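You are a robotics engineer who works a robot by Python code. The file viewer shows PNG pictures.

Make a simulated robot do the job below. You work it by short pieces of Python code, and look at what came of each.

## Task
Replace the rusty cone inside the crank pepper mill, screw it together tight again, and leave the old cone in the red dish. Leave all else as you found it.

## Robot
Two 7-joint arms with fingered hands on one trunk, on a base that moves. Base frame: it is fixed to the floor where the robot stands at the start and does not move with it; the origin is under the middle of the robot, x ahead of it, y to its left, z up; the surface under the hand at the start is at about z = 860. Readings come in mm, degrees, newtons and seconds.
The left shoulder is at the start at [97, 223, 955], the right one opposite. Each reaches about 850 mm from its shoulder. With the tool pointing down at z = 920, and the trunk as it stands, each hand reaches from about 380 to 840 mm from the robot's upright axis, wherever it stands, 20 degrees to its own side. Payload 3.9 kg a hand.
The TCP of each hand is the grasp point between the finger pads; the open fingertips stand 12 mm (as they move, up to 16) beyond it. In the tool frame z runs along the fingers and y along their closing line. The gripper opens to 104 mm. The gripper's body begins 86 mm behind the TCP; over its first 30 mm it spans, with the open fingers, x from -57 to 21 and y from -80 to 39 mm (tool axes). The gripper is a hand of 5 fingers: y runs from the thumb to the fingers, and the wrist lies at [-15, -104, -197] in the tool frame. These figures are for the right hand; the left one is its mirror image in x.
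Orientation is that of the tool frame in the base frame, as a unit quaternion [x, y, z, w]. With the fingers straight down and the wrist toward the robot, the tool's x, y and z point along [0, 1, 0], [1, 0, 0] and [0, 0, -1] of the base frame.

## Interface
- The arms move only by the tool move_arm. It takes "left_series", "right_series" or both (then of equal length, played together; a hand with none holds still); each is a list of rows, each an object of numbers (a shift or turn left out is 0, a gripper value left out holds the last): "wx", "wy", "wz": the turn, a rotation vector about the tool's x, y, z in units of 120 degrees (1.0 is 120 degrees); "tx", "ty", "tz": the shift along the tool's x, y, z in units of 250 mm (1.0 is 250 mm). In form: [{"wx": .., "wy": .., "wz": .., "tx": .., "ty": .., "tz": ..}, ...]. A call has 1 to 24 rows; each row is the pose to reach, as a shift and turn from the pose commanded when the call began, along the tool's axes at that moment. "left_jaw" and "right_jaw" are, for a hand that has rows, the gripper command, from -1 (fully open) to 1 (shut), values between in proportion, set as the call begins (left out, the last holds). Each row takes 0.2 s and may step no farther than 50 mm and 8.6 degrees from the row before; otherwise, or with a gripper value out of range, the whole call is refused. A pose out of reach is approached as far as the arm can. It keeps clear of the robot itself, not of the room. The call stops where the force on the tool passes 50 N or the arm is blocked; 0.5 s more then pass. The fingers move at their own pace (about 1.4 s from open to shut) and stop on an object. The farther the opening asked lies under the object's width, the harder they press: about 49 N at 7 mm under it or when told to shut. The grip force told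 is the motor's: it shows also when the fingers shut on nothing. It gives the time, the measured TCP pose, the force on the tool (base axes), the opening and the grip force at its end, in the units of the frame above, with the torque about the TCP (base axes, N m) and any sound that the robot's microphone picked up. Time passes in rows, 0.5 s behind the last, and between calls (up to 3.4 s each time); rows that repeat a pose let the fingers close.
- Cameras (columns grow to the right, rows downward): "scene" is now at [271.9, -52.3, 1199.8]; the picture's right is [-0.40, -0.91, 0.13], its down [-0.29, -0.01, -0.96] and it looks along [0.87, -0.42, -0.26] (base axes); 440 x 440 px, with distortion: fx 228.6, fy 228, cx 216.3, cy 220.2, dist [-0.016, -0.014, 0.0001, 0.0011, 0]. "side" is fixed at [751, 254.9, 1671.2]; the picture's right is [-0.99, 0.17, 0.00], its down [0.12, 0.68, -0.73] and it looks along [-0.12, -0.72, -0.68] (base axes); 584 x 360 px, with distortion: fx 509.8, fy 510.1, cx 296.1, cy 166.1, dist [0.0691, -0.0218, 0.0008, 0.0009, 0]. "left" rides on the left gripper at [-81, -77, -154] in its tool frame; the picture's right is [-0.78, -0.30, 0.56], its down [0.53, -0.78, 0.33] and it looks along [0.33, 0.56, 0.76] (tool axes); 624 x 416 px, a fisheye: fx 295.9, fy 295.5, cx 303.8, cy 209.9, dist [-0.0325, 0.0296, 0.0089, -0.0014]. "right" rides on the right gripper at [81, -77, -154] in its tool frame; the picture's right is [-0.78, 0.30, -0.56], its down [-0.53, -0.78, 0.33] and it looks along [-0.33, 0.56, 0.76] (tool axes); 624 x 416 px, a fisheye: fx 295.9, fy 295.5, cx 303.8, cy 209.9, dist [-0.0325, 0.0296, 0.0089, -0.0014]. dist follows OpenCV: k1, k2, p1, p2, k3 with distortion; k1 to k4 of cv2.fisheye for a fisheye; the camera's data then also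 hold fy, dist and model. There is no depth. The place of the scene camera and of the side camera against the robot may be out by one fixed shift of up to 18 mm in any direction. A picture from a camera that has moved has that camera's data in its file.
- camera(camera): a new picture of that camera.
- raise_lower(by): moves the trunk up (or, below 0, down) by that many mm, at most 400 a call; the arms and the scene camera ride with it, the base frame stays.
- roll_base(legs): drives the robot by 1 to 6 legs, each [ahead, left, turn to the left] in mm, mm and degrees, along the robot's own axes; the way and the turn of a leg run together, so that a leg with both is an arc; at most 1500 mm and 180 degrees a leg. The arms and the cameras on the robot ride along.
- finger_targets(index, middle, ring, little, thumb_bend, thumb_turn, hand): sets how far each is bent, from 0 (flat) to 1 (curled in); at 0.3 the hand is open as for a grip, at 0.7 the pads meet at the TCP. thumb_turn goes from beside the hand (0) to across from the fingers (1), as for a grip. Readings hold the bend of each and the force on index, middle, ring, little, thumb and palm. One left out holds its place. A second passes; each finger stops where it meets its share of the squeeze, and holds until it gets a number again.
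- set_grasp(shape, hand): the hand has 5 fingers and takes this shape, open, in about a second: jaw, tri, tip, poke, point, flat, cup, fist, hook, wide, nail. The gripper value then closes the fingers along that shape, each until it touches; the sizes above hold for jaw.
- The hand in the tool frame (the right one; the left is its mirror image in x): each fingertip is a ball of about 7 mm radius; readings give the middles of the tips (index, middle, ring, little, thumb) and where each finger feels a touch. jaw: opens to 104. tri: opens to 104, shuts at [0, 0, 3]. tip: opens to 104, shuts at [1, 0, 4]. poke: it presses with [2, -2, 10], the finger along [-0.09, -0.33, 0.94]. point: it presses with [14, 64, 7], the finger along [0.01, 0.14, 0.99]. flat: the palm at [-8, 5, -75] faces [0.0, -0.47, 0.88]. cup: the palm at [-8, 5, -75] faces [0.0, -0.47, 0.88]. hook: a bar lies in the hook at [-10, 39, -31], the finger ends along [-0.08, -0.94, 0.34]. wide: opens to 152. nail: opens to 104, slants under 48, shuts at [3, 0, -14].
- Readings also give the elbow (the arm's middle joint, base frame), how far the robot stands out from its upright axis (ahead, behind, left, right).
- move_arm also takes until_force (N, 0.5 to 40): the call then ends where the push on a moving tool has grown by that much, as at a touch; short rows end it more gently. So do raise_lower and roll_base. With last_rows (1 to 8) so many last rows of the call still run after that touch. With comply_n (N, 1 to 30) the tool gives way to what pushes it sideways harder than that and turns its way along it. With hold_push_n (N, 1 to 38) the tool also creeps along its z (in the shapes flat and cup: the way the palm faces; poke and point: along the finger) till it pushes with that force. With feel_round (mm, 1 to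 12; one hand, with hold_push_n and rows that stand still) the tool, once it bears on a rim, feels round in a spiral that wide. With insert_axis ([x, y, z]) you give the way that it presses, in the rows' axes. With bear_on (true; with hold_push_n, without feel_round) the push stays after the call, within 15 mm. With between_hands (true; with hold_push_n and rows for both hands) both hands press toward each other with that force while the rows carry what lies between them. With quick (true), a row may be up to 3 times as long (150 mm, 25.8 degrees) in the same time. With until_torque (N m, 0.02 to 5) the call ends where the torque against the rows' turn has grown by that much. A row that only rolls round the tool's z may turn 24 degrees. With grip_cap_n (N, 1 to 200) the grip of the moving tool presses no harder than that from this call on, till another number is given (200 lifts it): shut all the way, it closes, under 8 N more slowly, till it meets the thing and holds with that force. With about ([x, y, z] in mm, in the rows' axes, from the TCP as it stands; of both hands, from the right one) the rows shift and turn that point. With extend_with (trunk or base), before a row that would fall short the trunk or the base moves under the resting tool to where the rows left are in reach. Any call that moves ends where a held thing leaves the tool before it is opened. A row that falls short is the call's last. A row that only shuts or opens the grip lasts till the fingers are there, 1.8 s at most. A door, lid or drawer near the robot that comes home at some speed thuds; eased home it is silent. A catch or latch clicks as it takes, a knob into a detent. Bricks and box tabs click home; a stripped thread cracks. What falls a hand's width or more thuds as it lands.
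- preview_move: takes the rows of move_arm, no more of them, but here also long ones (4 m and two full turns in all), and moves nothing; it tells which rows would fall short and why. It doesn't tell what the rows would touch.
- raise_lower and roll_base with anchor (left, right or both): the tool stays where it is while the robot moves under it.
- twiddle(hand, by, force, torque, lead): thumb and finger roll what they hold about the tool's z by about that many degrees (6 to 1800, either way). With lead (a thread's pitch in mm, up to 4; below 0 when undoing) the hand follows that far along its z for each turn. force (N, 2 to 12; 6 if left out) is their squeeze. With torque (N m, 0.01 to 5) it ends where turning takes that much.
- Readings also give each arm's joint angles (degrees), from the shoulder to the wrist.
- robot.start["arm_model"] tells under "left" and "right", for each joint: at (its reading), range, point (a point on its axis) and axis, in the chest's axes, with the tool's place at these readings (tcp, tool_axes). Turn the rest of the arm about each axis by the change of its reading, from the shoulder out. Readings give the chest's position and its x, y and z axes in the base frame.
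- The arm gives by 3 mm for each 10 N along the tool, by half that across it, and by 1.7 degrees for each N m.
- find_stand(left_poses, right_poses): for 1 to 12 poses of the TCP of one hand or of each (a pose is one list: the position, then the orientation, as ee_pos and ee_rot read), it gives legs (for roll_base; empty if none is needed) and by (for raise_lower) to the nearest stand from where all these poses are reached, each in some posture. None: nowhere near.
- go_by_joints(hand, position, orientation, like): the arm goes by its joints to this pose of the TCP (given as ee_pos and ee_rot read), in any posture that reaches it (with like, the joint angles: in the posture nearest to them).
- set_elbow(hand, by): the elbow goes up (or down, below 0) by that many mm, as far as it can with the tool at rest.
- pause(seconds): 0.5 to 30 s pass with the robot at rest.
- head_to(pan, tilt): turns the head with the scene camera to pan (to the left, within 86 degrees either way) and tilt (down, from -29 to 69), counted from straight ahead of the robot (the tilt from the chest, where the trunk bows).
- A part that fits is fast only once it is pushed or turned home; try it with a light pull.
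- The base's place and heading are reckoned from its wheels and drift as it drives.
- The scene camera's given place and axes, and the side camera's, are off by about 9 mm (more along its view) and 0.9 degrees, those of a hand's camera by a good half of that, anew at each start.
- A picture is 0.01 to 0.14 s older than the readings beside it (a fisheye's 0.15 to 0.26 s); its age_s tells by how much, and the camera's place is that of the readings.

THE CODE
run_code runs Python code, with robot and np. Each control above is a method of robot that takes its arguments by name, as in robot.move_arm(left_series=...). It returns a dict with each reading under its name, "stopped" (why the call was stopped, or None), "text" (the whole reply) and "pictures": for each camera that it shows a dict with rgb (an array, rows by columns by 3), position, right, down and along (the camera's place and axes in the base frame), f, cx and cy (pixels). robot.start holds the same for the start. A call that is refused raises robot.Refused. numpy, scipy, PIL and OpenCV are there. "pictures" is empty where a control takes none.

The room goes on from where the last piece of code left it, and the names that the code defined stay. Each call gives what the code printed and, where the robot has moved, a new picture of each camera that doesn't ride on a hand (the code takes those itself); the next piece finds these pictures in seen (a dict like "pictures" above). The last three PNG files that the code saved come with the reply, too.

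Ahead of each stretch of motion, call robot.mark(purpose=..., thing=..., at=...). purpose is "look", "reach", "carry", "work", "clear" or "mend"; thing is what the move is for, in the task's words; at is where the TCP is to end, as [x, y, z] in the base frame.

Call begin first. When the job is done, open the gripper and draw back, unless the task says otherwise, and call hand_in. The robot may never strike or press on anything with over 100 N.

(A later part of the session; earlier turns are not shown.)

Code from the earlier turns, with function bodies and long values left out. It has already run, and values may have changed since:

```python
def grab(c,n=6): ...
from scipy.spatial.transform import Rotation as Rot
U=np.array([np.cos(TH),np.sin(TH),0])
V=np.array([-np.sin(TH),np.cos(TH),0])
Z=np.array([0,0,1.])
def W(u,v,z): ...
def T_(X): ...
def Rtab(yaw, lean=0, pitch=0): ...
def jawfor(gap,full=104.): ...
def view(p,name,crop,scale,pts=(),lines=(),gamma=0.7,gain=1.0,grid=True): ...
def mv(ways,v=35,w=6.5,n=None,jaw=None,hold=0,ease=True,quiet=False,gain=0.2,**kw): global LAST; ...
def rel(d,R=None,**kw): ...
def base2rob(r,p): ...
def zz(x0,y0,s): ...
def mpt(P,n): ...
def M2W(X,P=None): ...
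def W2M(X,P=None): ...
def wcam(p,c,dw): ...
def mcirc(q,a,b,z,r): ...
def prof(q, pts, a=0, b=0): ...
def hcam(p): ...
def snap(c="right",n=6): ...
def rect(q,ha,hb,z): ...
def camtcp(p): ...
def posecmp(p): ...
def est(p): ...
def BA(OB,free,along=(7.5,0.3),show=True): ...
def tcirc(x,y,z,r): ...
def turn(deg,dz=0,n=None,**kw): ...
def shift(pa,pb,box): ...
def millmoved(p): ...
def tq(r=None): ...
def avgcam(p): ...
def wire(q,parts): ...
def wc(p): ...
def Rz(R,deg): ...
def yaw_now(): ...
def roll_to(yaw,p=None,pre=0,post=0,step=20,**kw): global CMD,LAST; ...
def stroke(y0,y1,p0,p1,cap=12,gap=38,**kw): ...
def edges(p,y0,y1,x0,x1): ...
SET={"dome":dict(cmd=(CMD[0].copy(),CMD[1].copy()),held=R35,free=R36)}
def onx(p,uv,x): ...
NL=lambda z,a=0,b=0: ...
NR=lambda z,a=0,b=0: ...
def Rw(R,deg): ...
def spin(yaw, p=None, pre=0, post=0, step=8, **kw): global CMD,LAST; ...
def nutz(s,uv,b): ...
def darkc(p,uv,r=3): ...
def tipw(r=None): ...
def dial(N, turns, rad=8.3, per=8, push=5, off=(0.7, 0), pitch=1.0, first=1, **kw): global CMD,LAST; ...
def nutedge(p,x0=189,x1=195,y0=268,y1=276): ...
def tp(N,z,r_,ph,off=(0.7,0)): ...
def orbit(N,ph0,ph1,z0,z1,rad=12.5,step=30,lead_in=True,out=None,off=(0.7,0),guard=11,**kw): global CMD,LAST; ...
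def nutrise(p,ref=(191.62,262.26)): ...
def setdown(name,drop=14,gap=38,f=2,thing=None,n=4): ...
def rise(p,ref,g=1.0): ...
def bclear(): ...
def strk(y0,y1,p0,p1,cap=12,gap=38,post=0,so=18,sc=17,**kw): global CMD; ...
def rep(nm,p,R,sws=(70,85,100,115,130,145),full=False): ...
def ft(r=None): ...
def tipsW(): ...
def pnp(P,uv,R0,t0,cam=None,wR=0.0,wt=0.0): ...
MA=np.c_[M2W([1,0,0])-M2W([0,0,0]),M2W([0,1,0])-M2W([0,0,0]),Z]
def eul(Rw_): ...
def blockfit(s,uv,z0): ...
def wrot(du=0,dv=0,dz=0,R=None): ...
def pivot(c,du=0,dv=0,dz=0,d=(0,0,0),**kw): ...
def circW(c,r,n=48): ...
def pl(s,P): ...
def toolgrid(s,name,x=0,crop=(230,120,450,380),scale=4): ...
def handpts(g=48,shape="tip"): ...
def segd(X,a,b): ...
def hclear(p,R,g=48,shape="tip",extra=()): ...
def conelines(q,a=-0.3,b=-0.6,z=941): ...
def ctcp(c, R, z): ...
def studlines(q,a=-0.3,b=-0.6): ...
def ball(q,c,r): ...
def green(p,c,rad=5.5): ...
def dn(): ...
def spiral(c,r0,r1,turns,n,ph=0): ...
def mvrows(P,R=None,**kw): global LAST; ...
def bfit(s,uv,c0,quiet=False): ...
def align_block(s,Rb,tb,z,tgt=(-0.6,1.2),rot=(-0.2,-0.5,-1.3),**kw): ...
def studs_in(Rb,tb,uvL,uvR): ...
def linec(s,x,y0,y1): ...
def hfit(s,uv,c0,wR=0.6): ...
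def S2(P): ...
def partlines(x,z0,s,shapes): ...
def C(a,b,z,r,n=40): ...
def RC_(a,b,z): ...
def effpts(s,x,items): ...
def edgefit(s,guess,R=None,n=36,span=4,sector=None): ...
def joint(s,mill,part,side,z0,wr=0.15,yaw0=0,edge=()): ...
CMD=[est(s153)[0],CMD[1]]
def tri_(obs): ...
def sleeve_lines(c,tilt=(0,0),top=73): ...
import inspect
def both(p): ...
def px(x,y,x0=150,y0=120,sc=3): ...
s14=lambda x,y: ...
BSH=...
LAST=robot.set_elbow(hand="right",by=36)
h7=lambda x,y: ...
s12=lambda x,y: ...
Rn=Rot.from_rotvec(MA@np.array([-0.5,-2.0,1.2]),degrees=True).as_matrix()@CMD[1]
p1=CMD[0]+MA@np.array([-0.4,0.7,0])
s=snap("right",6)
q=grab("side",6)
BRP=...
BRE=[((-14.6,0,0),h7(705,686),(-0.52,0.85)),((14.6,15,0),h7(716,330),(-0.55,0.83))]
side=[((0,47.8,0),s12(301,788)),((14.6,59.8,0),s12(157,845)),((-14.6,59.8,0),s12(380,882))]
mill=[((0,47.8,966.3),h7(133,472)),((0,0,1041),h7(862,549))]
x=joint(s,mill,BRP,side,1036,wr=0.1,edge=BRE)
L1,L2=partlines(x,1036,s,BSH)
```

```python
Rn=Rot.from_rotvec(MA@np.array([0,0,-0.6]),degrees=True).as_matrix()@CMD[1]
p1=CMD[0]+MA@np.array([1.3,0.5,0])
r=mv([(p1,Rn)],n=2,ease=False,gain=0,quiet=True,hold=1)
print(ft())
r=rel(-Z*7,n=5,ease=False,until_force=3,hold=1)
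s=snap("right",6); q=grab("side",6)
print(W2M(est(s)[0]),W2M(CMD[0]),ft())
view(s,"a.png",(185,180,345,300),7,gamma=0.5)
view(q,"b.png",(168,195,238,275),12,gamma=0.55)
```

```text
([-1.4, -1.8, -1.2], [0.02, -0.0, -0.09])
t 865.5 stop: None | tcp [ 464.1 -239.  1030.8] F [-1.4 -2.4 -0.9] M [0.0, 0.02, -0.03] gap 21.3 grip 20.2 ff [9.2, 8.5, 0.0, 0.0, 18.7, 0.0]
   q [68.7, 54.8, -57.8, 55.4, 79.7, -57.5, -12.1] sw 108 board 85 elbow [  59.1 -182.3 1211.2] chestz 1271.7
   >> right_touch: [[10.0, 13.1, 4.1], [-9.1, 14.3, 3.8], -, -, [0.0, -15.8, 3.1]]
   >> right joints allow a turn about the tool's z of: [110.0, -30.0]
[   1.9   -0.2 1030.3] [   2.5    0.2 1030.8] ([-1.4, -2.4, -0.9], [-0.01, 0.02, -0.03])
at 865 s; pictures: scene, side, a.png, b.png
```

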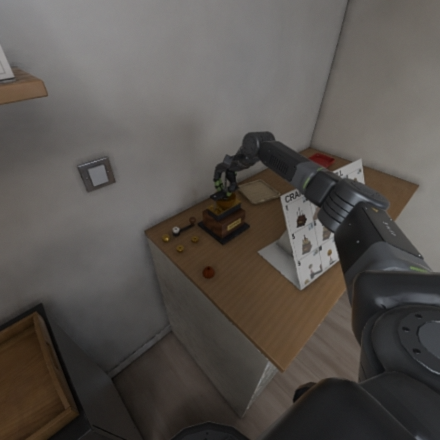

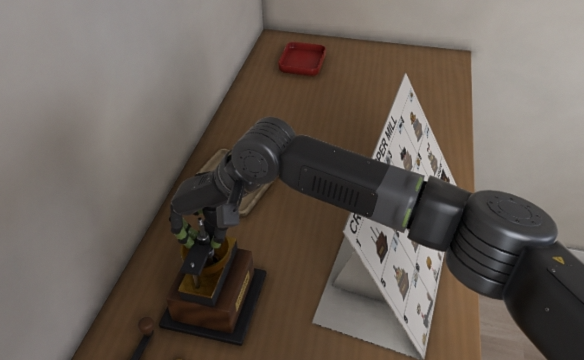

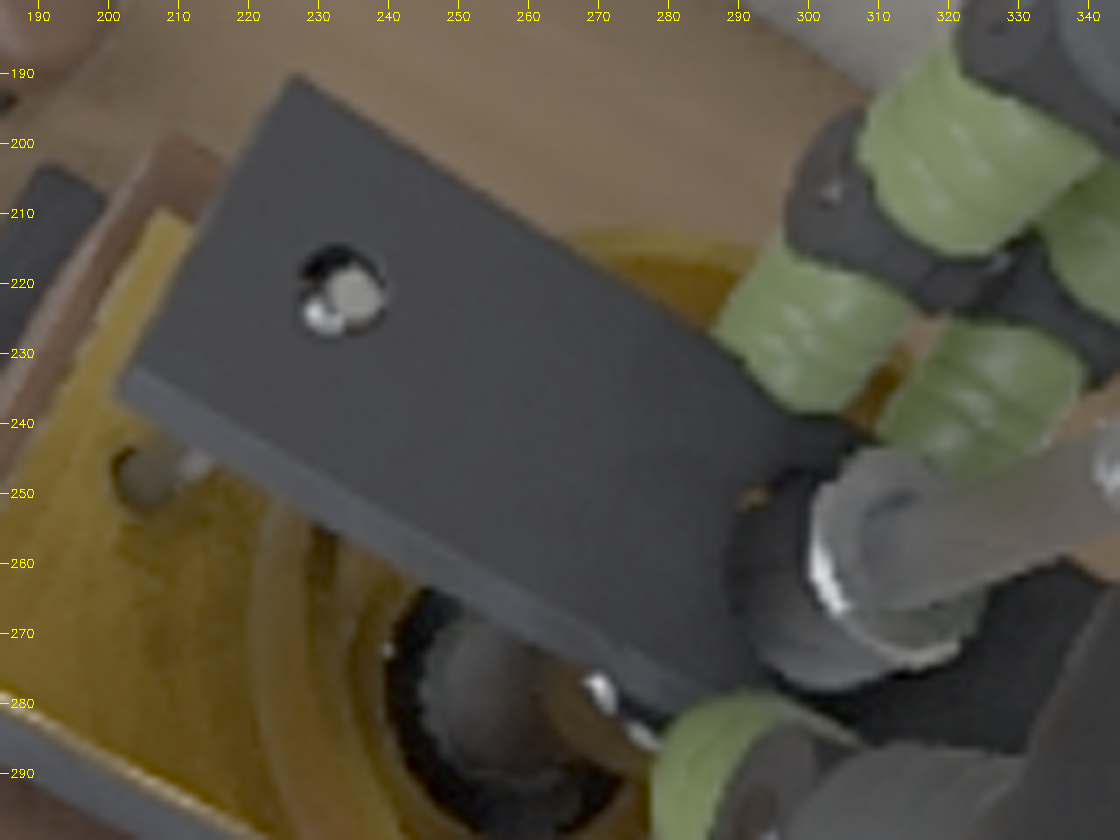

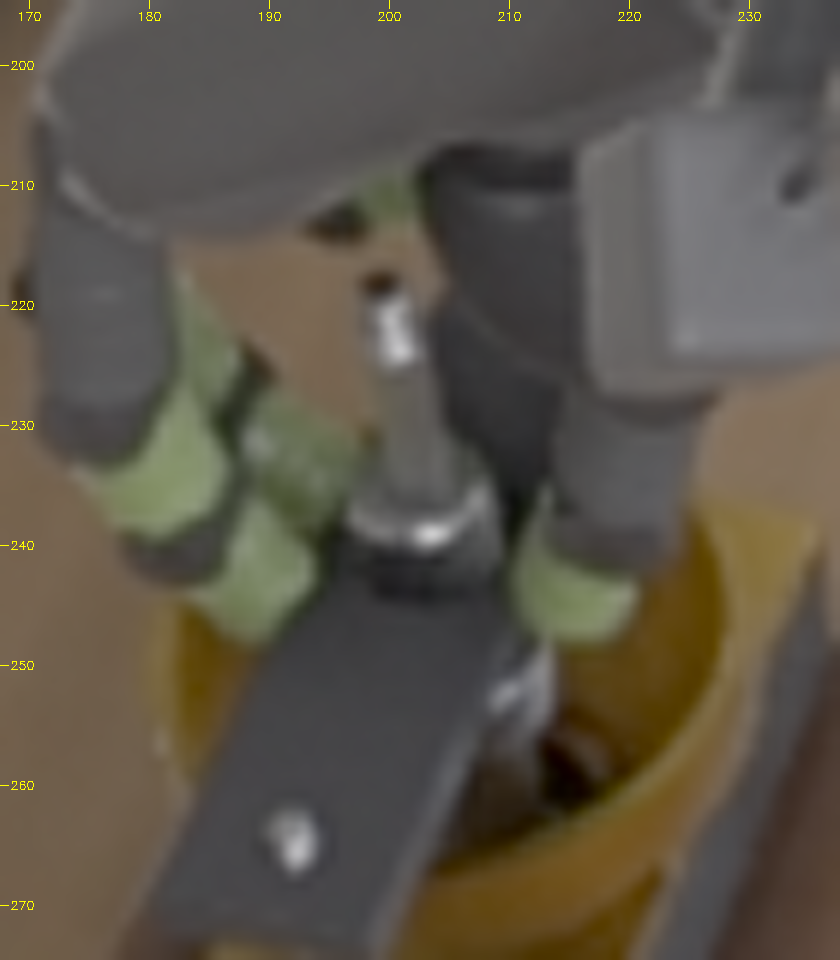

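```python
r=rel(MA@np.array([-0.5,-0.9,-2.5]),n=2,ease=False,quiet=True)
r=rel(-Z*11.5,n=6,ease=False,until_force=3.5,hold=1)
s=snap("right",6); q=grab("side",6)
print(W2M(est(s)[0]),W2M(CMD[0]),ft())
view(s,"a.png",(185,180,345,300),7,gamma=0.5)
view(q,"b.png",(168,205,238,285),12,gamma=0.55)
```

```text
t 867.1 stop: stopped in row 3 (right hand): the force on the tool changed by as much as was asked; the commanded pose now lies on the row's line, as far along as the tool got | tcp [ 463.2 -239.2 1028.6] F [ 0.4 -1.1  0.1] M [-0.05, -0.02, 0.0] gap 22.4 grip 19.7 ff [10.5, 9.5, 0.0, 0.0, 18.8, 0.0]
   q [68.4, 54.8, -57.5, 55.3, 79.8, -57.5, -12.4] sw 108 board 83 elbow [  60.6 -183.1 1207.2] chestz 1271.5
   >> right_touch: [[9.6, 14.0, 4.5], [-10.1, 14.7, 3.3], -, -, [0.6, -16.1, 2.4]]
   >> right joints allow a turn about the tool's z of: [110.0, -30.0]
   >> stopped in row 3 (right hand): the force on the tool changed by as much as was asked; the commanded pose now lies on the row's line, as far along as the tool got
[   1.2   -0.4 1028.2] [   2.    -0.7 1028.6] ([0.4, -1.1, 0.1], [-0.04, -0.04, 0.0])
at 867 s; pictures: scene, side, a.png, b.png
```

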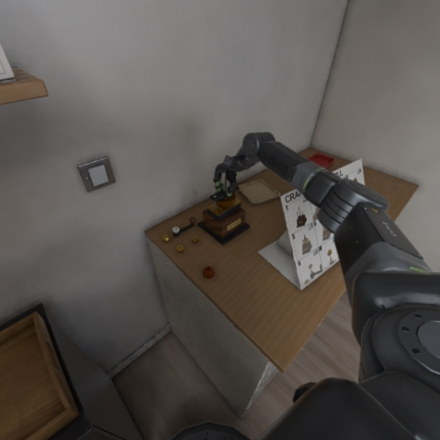

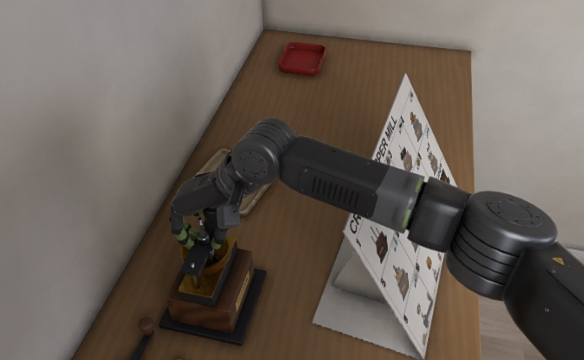

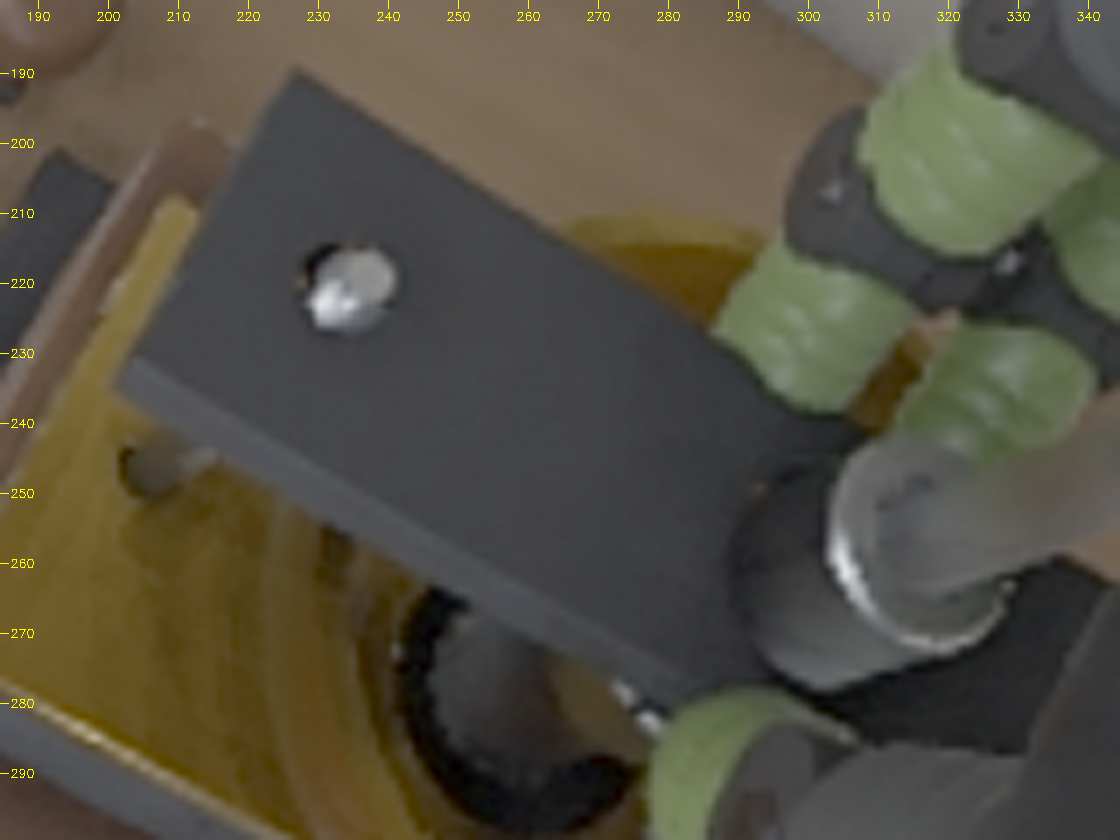

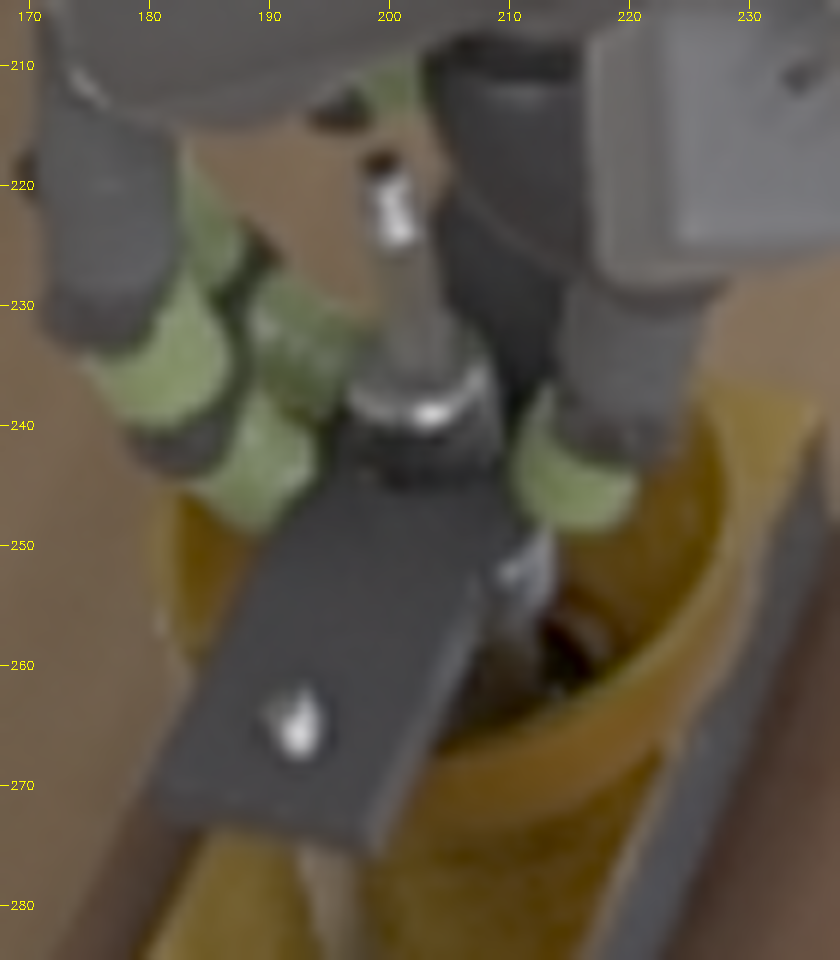

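```python
c=CMD[0].copy()
P=[c+MA@np.array(d) for d in [(0,-0.4,0),(0,-0.8,0),(0,-1.2,0),(0,-1.5,0),(0.2,-1.5,0),(0,-1.3,0)]]
r=mvrows(P,hold_push_n=2.5,insert_axis=dn())
s=snap("right",6); q=grab("side",6)
print(W2M(est(s)[0]),W2M(CMD[0]),ft())
view(s,"a.png",(185,180,345,300),7,gamma=0.5)
view(q,"b.png",(168,205,238,285),12,gamma=0.55)
```

```text
t 868.7 stop: None | tcp [ 463.4 -240.  1026.3] F [ 0.6 -0.3 -1.4] M [-0.05, 0.01, 0.01] gap 22.0 grip 20.2 ff [9.6, 8.9, 0.0, 0.0, 18.3, 0.1]
   q [68.1, 54.8, -57.5, 55.3, 79.8, -57.2, -12.5] sw 108 board 81 elbow [  62.4 -182.6 1207.5] chestz 1271.5
   >> right_touch: [[9.0, 13.7, 4.6], [-9.5, 13.9, 3.2], -, -, [0.5, -16.2, 2.9]]
   >> right joints allow a turn about the tool's z of: [110.0, -30.0]
[   1.4   -1.2 1025.8] [   2.    -2.  1026.3] ([0.6, -0.3, -1.4], [-0.05, -0.01, 0.01])
at 869 s; pictures: scene, side, a.png, b.png
```

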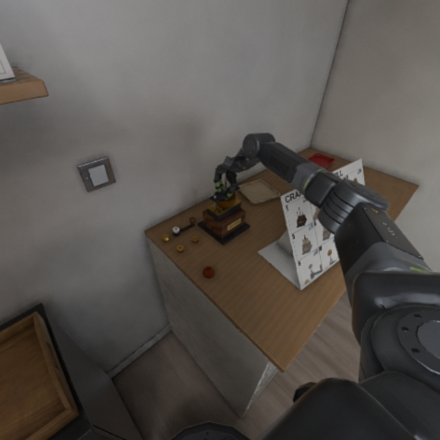

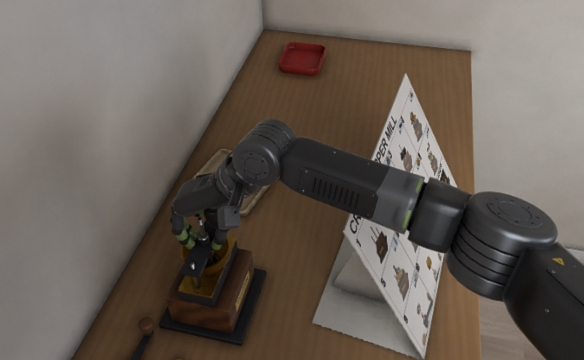

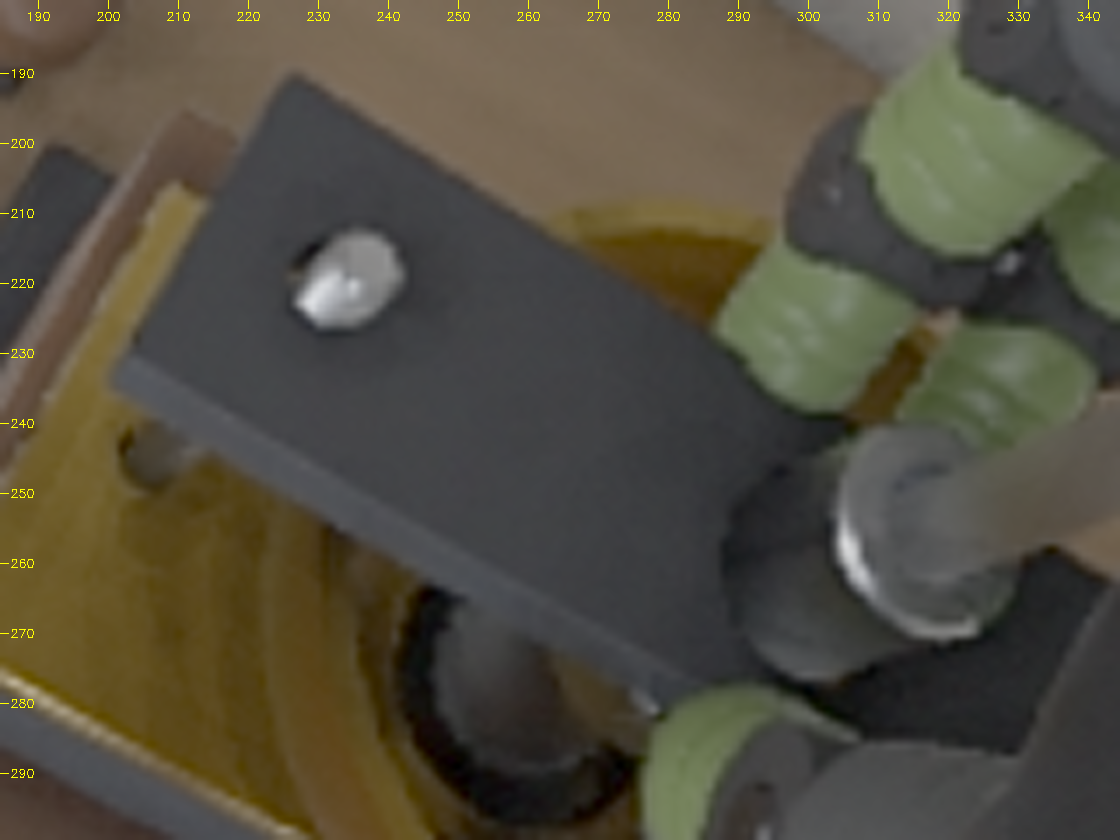

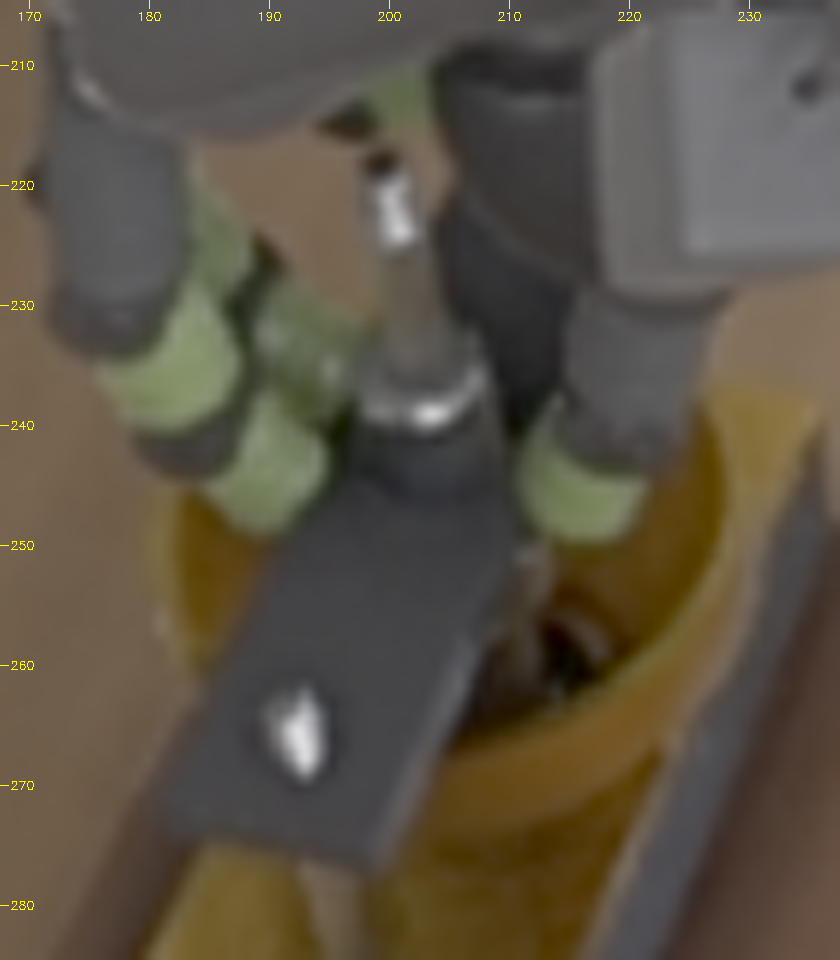

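```python
r=rel(-Z*9,n=5,ease=False,until_force=4,hold=1)
s=snap("right",6); q=grab("side",6)
print(W2M(est(s)[0]),W2M(CMD[0]),ft())
view(s,"a.png",(185,180,345,300),7,gamma=0.5)
view(q,"b.png",(168,205,238,285),12,gamma=0.55)
```

```text
t 870.0 stop: None | tcp [ 462.8 -239.8 1019.9] F [ 1.4 -0.2  2.2] M [0.01, 0.0, -0.03] gap 22.7 grip 19.8 ff [10.6, 9.6, 0.1, 0.0, 19.3, 0.0]
   q [67.3, 54.7, -57.3, 54.9, 79.9, -56.4, -12.9] sw 108 board 77 elbow [  60.5 -180.9 1205.5] chestz 1271.9
   >> right_touch: [[10.1, 14.2, 3.8], [-10.3, 14.2, 3.0], -, -, [-0.4, -15.4, 1.6]]
   >> right joints allow a turn about the tool's z of: [110.0, -30.0]
[   0.9   -1.2 1020. ] [   2.    -2.  1017.3] ([1.4, -0.2, 2.2], [0.01, 0.0, -0.03])
at 870 s; pictures: scene, side, a.png, b.png
```

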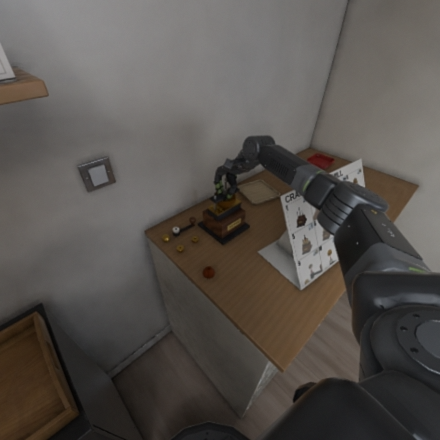

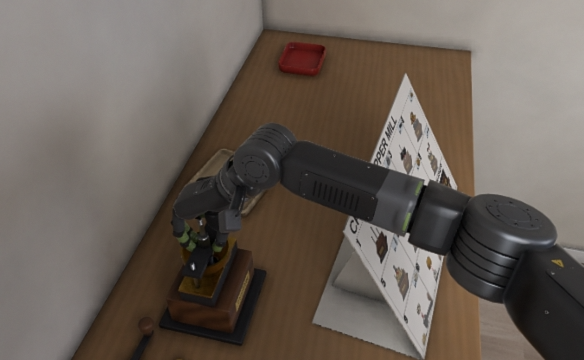

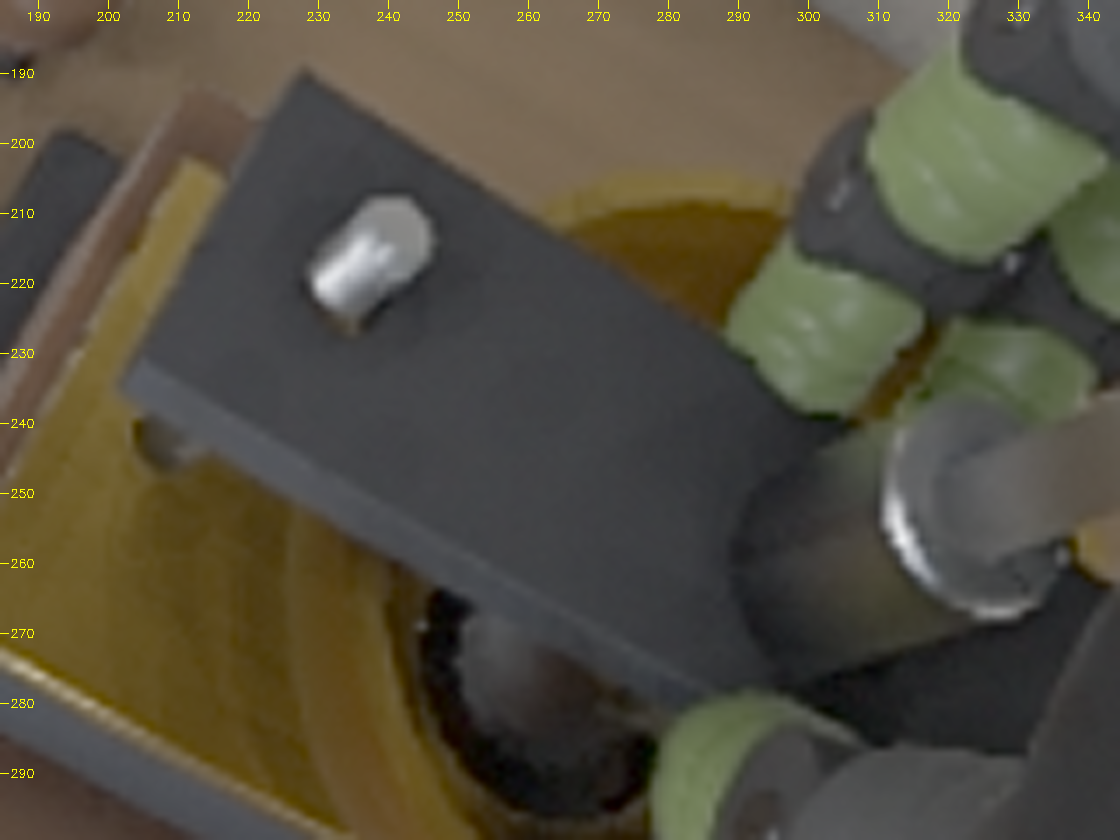

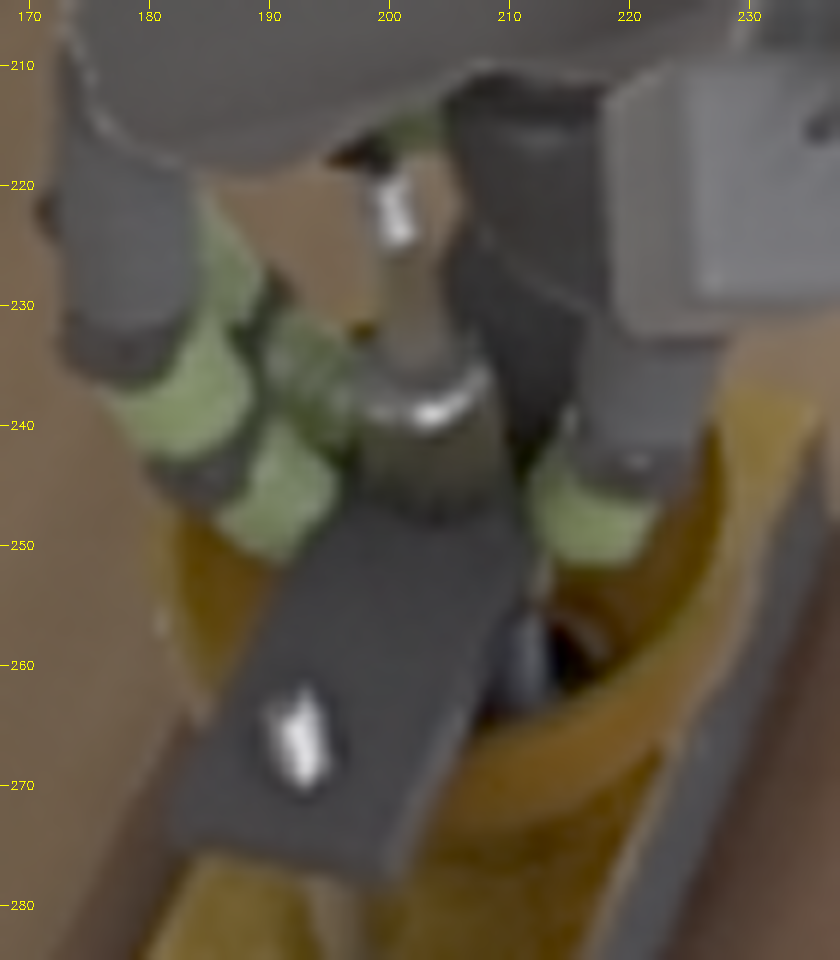

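```python
robot.mark(purpose="clear",thing="bridge",at=M2W([1,-1,1102]).tolist())
r=rel(Z*1.5,n=1,ease=False,hold=1,jaw=jawfor(39))
s=snap("right",4)
view(s,"a.png",(150,120,450,400),3,gamma=0.7)
view(SET['nutL']['free'],"b.png",(220,170,400,340),6,gamma=0.7)
view(SET['nutL']['held'],"c.png",(220,170,400,340),6,gamma=0.7)
for k in ('nutL','nutR'):
    print(k,T_(SET[k]['cmd'][0]),T_(est(SET[k]['held'])[0]),T_(est(SET[k]['free'])[0]),(SET[k]['cmd'][1].T@np.c_[U,V,Z]).round(3).tolist(),SET[k]['held']['tips'].tolist())
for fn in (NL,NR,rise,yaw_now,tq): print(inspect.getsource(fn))
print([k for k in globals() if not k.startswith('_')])
```

```text
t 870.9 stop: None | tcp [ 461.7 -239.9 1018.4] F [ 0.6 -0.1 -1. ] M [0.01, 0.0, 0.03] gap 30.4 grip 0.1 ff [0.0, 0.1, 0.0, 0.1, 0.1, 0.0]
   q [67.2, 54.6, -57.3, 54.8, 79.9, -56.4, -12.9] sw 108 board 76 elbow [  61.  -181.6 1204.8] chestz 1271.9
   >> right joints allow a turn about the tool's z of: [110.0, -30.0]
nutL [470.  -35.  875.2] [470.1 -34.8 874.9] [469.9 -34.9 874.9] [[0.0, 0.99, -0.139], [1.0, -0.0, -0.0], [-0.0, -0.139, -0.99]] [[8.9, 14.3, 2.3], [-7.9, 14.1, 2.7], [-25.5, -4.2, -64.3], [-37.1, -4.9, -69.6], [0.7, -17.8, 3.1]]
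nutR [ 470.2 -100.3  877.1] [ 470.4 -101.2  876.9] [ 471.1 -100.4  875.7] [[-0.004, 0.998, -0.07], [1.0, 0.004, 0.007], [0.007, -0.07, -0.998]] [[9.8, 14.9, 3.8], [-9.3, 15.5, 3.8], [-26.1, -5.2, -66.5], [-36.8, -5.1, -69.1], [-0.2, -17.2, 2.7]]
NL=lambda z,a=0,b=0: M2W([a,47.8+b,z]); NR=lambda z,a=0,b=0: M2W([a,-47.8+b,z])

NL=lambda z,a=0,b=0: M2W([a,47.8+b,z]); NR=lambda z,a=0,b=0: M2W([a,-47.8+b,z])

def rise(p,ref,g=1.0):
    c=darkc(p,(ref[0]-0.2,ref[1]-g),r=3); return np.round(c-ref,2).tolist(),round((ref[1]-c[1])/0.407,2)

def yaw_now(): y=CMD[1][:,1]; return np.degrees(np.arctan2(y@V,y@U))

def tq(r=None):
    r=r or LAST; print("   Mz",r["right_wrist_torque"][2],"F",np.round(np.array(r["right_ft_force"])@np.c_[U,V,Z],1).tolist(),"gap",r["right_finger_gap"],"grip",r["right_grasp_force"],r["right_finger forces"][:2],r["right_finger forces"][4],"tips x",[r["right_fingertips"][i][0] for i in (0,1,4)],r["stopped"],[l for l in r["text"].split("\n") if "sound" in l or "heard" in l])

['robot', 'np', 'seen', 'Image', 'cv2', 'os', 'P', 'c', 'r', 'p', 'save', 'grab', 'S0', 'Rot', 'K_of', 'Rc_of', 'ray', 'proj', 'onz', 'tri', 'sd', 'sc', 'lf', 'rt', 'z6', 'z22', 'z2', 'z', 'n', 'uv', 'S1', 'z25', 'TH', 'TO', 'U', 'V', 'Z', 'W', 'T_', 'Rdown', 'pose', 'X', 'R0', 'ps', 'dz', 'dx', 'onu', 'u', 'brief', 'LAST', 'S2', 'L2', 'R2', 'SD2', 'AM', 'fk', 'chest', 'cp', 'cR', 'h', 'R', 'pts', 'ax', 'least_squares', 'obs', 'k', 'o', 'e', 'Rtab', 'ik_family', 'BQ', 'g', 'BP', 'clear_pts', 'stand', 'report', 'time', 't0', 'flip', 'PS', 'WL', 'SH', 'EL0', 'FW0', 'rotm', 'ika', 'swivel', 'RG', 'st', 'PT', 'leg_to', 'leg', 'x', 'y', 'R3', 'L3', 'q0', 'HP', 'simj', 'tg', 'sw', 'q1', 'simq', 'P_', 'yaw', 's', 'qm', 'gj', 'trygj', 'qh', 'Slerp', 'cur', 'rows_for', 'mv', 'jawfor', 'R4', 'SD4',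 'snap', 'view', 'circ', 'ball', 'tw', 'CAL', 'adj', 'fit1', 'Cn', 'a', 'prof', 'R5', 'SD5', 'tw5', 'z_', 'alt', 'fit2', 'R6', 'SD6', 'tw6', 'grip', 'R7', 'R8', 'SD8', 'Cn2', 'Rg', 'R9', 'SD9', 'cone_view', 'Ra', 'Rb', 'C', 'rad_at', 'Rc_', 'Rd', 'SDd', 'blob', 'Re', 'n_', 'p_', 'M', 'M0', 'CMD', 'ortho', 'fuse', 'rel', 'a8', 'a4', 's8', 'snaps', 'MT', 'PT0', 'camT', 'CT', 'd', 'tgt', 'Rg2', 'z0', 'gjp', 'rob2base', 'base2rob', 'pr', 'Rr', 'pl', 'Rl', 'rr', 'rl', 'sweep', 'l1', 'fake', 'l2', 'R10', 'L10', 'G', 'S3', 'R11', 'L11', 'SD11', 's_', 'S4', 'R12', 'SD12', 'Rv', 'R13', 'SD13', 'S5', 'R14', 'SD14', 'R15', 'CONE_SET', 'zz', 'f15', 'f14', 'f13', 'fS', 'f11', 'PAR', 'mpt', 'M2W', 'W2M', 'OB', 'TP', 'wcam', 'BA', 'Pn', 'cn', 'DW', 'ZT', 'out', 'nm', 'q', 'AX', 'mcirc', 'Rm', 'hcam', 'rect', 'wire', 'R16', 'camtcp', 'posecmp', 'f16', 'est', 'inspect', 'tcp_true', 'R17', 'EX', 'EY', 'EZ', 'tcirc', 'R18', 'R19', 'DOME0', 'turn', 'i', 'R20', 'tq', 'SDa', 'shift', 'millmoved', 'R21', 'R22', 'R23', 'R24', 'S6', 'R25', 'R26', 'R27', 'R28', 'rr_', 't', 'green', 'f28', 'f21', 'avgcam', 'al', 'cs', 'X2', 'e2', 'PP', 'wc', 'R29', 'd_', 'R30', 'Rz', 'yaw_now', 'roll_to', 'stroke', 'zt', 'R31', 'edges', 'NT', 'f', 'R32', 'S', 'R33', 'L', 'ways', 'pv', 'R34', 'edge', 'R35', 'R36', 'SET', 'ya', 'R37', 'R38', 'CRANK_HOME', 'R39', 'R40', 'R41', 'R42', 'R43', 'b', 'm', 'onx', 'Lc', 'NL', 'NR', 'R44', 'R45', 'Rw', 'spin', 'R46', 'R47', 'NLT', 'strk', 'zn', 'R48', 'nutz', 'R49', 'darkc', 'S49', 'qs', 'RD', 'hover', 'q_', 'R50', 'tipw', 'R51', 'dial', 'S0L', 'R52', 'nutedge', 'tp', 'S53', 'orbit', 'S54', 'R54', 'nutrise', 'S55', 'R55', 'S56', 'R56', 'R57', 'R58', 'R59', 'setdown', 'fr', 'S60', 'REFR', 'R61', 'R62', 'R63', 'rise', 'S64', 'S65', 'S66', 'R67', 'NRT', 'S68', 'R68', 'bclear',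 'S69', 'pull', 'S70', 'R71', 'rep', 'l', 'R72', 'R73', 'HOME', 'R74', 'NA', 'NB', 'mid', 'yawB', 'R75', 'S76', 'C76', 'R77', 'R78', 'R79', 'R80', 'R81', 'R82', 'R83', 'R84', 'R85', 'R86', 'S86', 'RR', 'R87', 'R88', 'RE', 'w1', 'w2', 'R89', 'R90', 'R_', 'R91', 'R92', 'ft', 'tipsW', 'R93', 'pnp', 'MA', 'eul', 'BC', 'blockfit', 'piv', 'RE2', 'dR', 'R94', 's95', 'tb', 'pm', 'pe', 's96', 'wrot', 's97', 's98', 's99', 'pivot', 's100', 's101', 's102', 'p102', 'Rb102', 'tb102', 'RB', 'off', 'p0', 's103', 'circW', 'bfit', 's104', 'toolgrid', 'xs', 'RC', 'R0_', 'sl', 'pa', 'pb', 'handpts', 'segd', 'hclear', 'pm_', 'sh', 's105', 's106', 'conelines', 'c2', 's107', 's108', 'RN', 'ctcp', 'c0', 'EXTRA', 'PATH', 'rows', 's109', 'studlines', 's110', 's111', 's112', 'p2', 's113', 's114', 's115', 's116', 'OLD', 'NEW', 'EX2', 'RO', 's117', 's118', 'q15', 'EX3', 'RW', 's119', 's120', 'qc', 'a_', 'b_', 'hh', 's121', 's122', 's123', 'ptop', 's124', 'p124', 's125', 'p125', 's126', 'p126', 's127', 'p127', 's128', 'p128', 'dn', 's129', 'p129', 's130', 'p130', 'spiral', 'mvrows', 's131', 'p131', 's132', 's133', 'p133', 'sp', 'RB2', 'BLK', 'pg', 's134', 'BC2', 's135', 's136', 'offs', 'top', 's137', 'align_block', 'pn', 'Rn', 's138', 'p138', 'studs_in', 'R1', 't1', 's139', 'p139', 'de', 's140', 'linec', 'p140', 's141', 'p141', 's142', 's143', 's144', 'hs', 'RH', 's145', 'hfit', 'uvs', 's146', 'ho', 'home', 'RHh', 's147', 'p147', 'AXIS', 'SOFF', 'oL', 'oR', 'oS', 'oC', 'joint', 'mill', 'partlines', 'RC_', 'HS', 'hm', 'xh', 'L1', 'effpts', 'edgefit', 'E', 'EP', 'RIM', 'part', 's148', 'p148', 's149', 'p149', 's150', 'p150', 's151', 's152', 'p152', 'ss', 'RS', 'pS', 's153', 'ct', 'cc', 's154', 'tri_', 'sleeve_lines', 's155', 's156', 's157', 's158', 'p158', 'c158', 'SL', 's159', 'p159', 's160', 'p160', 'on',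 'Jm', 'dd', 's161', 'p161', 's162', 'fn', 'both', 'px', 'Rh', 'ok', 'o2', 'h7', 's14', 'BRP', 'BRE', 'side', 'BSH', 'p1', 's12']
at 871 s; pictures: scene, side, a.png, b.png, c.png
```

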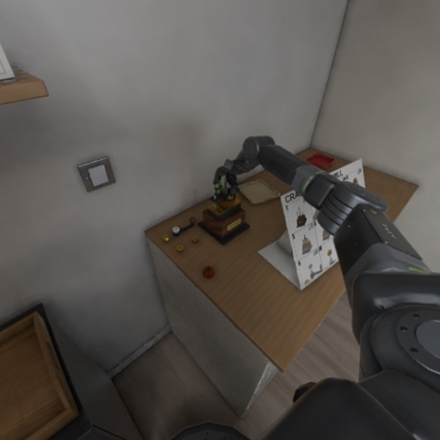

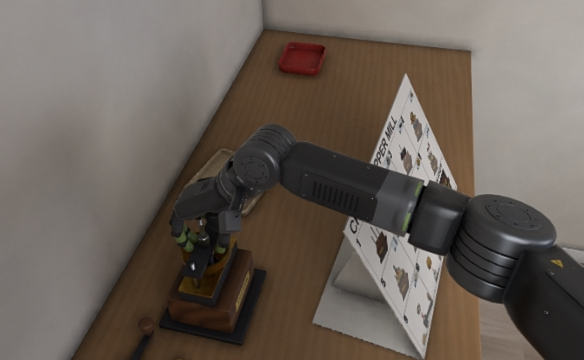

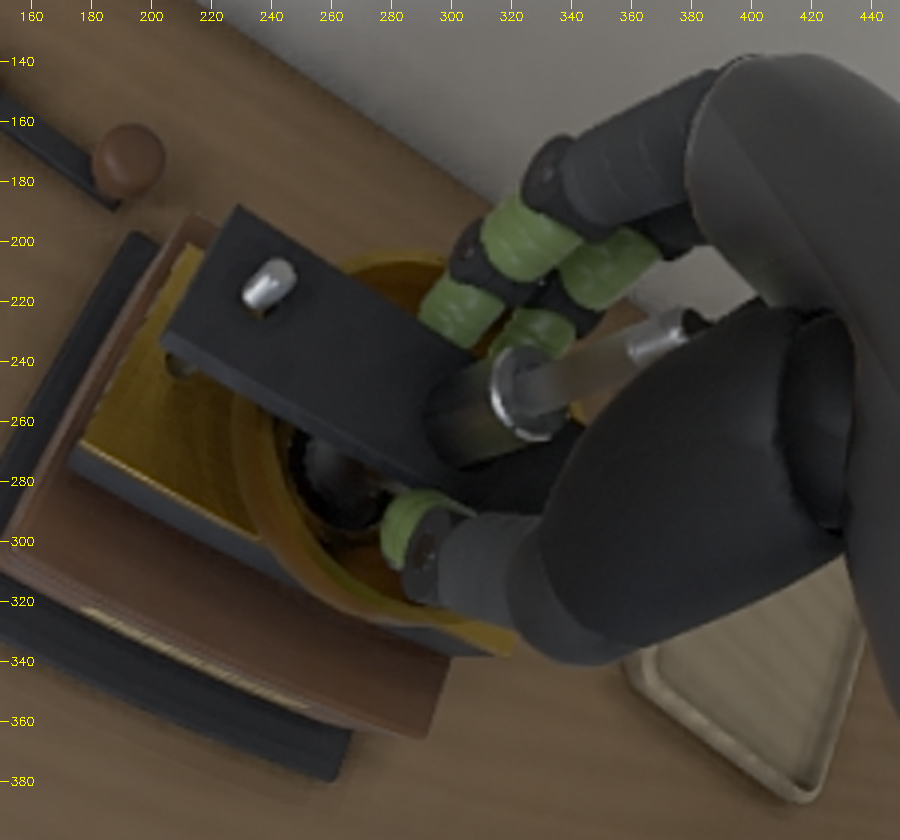

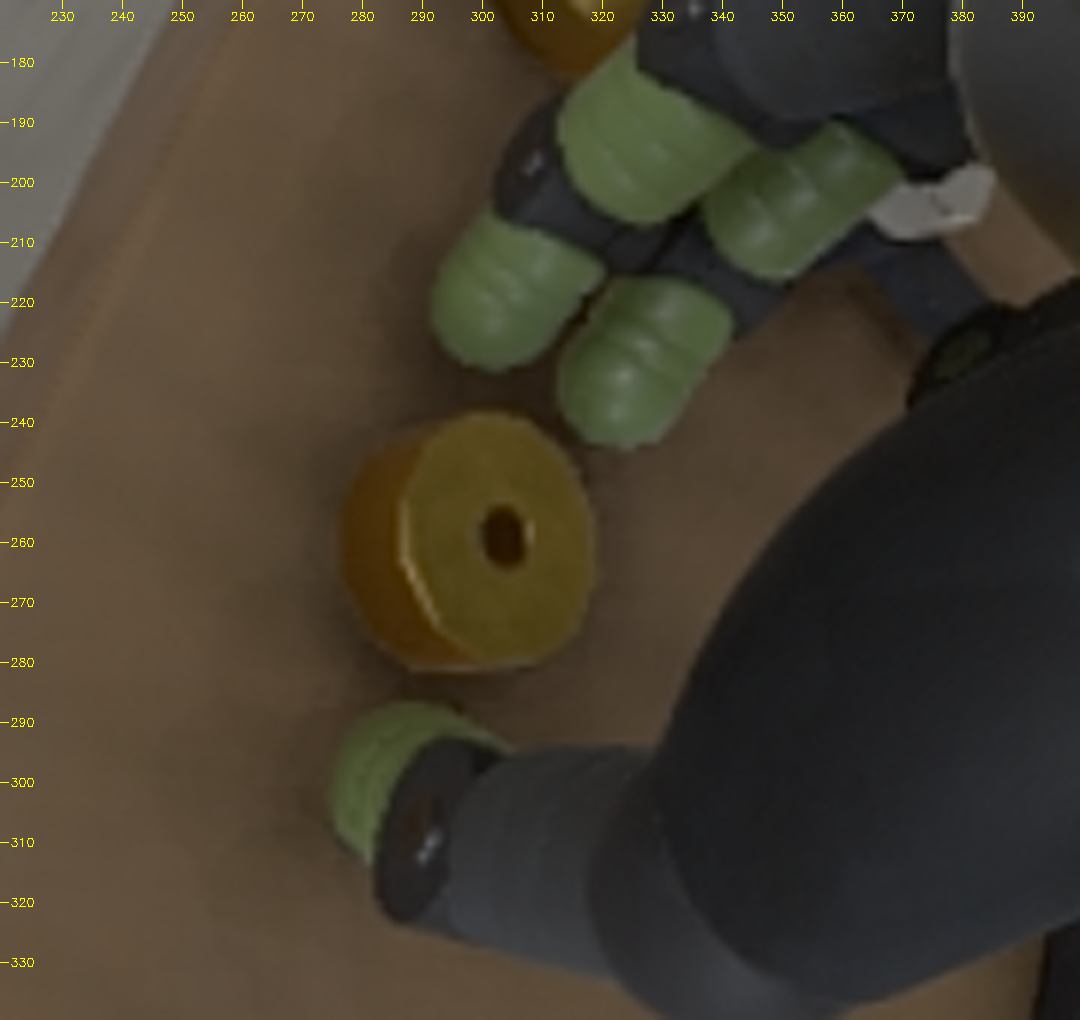

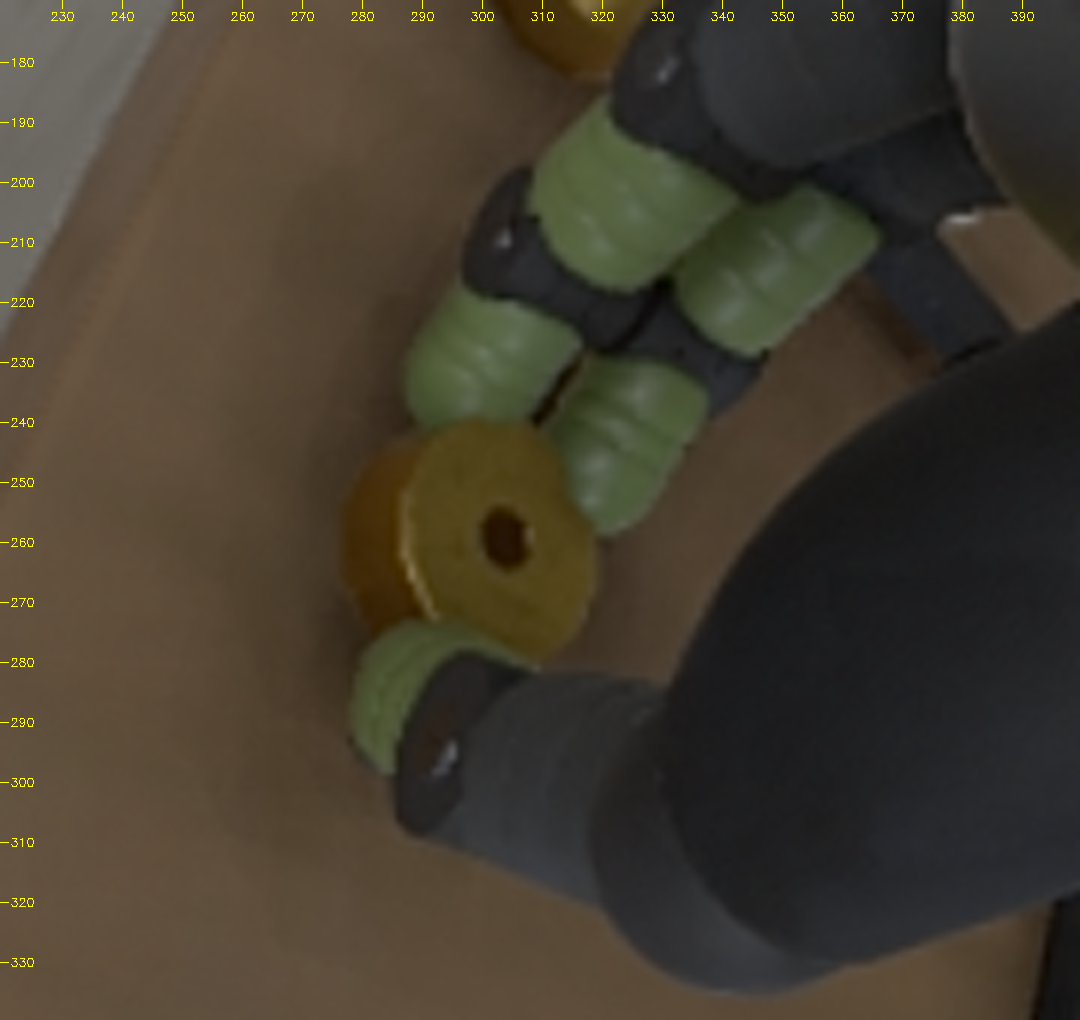

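```python
pn,RnL=SET['nutL']['cmd']
r=mv([(CMD[0]+Z*5,None)],n=2,ease=False,quiet=True,gain=0); print(LAST["right_finger_gap"],LAST["right_finger forces"])
assert LAST["right_finger_gap"]>35
r=mv([(M2W([1,-1,1100]),None)],v=30); assert r["stopped"] is None
robot.mark(purpose="reach",thing="left thumb nut",at=pn.tolist())
r=mv([(W(466,-150,1098),Rtab(0,-2)),(W(470,-50,1020),Rtab(0,-6)),(pn+Z*19,RnL)],v=40,hold=2,jaw=jawfor(38))
s=snap("right",6)
view(s,"a.png",(220,170,400,340),6,gamma=0.7)
print(T_(est(s)[0]),T_(CMD[0]))
```

```text
40.9 [0.1, 0.0, 0.0, 0.0, 0.1, 0.1]
t 872.9 stop: None | tcp [ 459.6 -238.7 1099.8] F [ 0.4  0.3 -0.2] M [-0.03, 0.02, 0.02] gap 40.9 grip 0.1 ff [0.0, 0.0, 0.0, 0.0, 0.0, 0.0]
   q [75.2, 55.4, -55.7, 57.0, 77.7, -66.1, -10.5] sw 113 board 133 elbow [  63.  -185.9 1231.6] chestz 1271.9
   >> right joints allow a turn about the tool's z of: [110.0, -30.0]
t 876.0 stop: None | tcp [470.9 -33.2 894.7] F [0.5 0.6 0.2] M [0.01, -0.01, -0.06] gap 38.8 grip 0.0 ff [0.0, 0.0, 0.0, 0.1, 0.0, 0.0]
   q [57.3, 42.9, -70.2, 78.3, 40.4, -53.3, 34.9] sw 102 board 130 elbow [  90.6 -136.5 1143.7] chestz 1273.8
   >> right joints allow a turn about the tool's z of: [110.0, -80.0]
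[471.2 -33.  894.9] [470.2 -34.6 894.3]
at 876 s; pictures: scene, side, a.png
```

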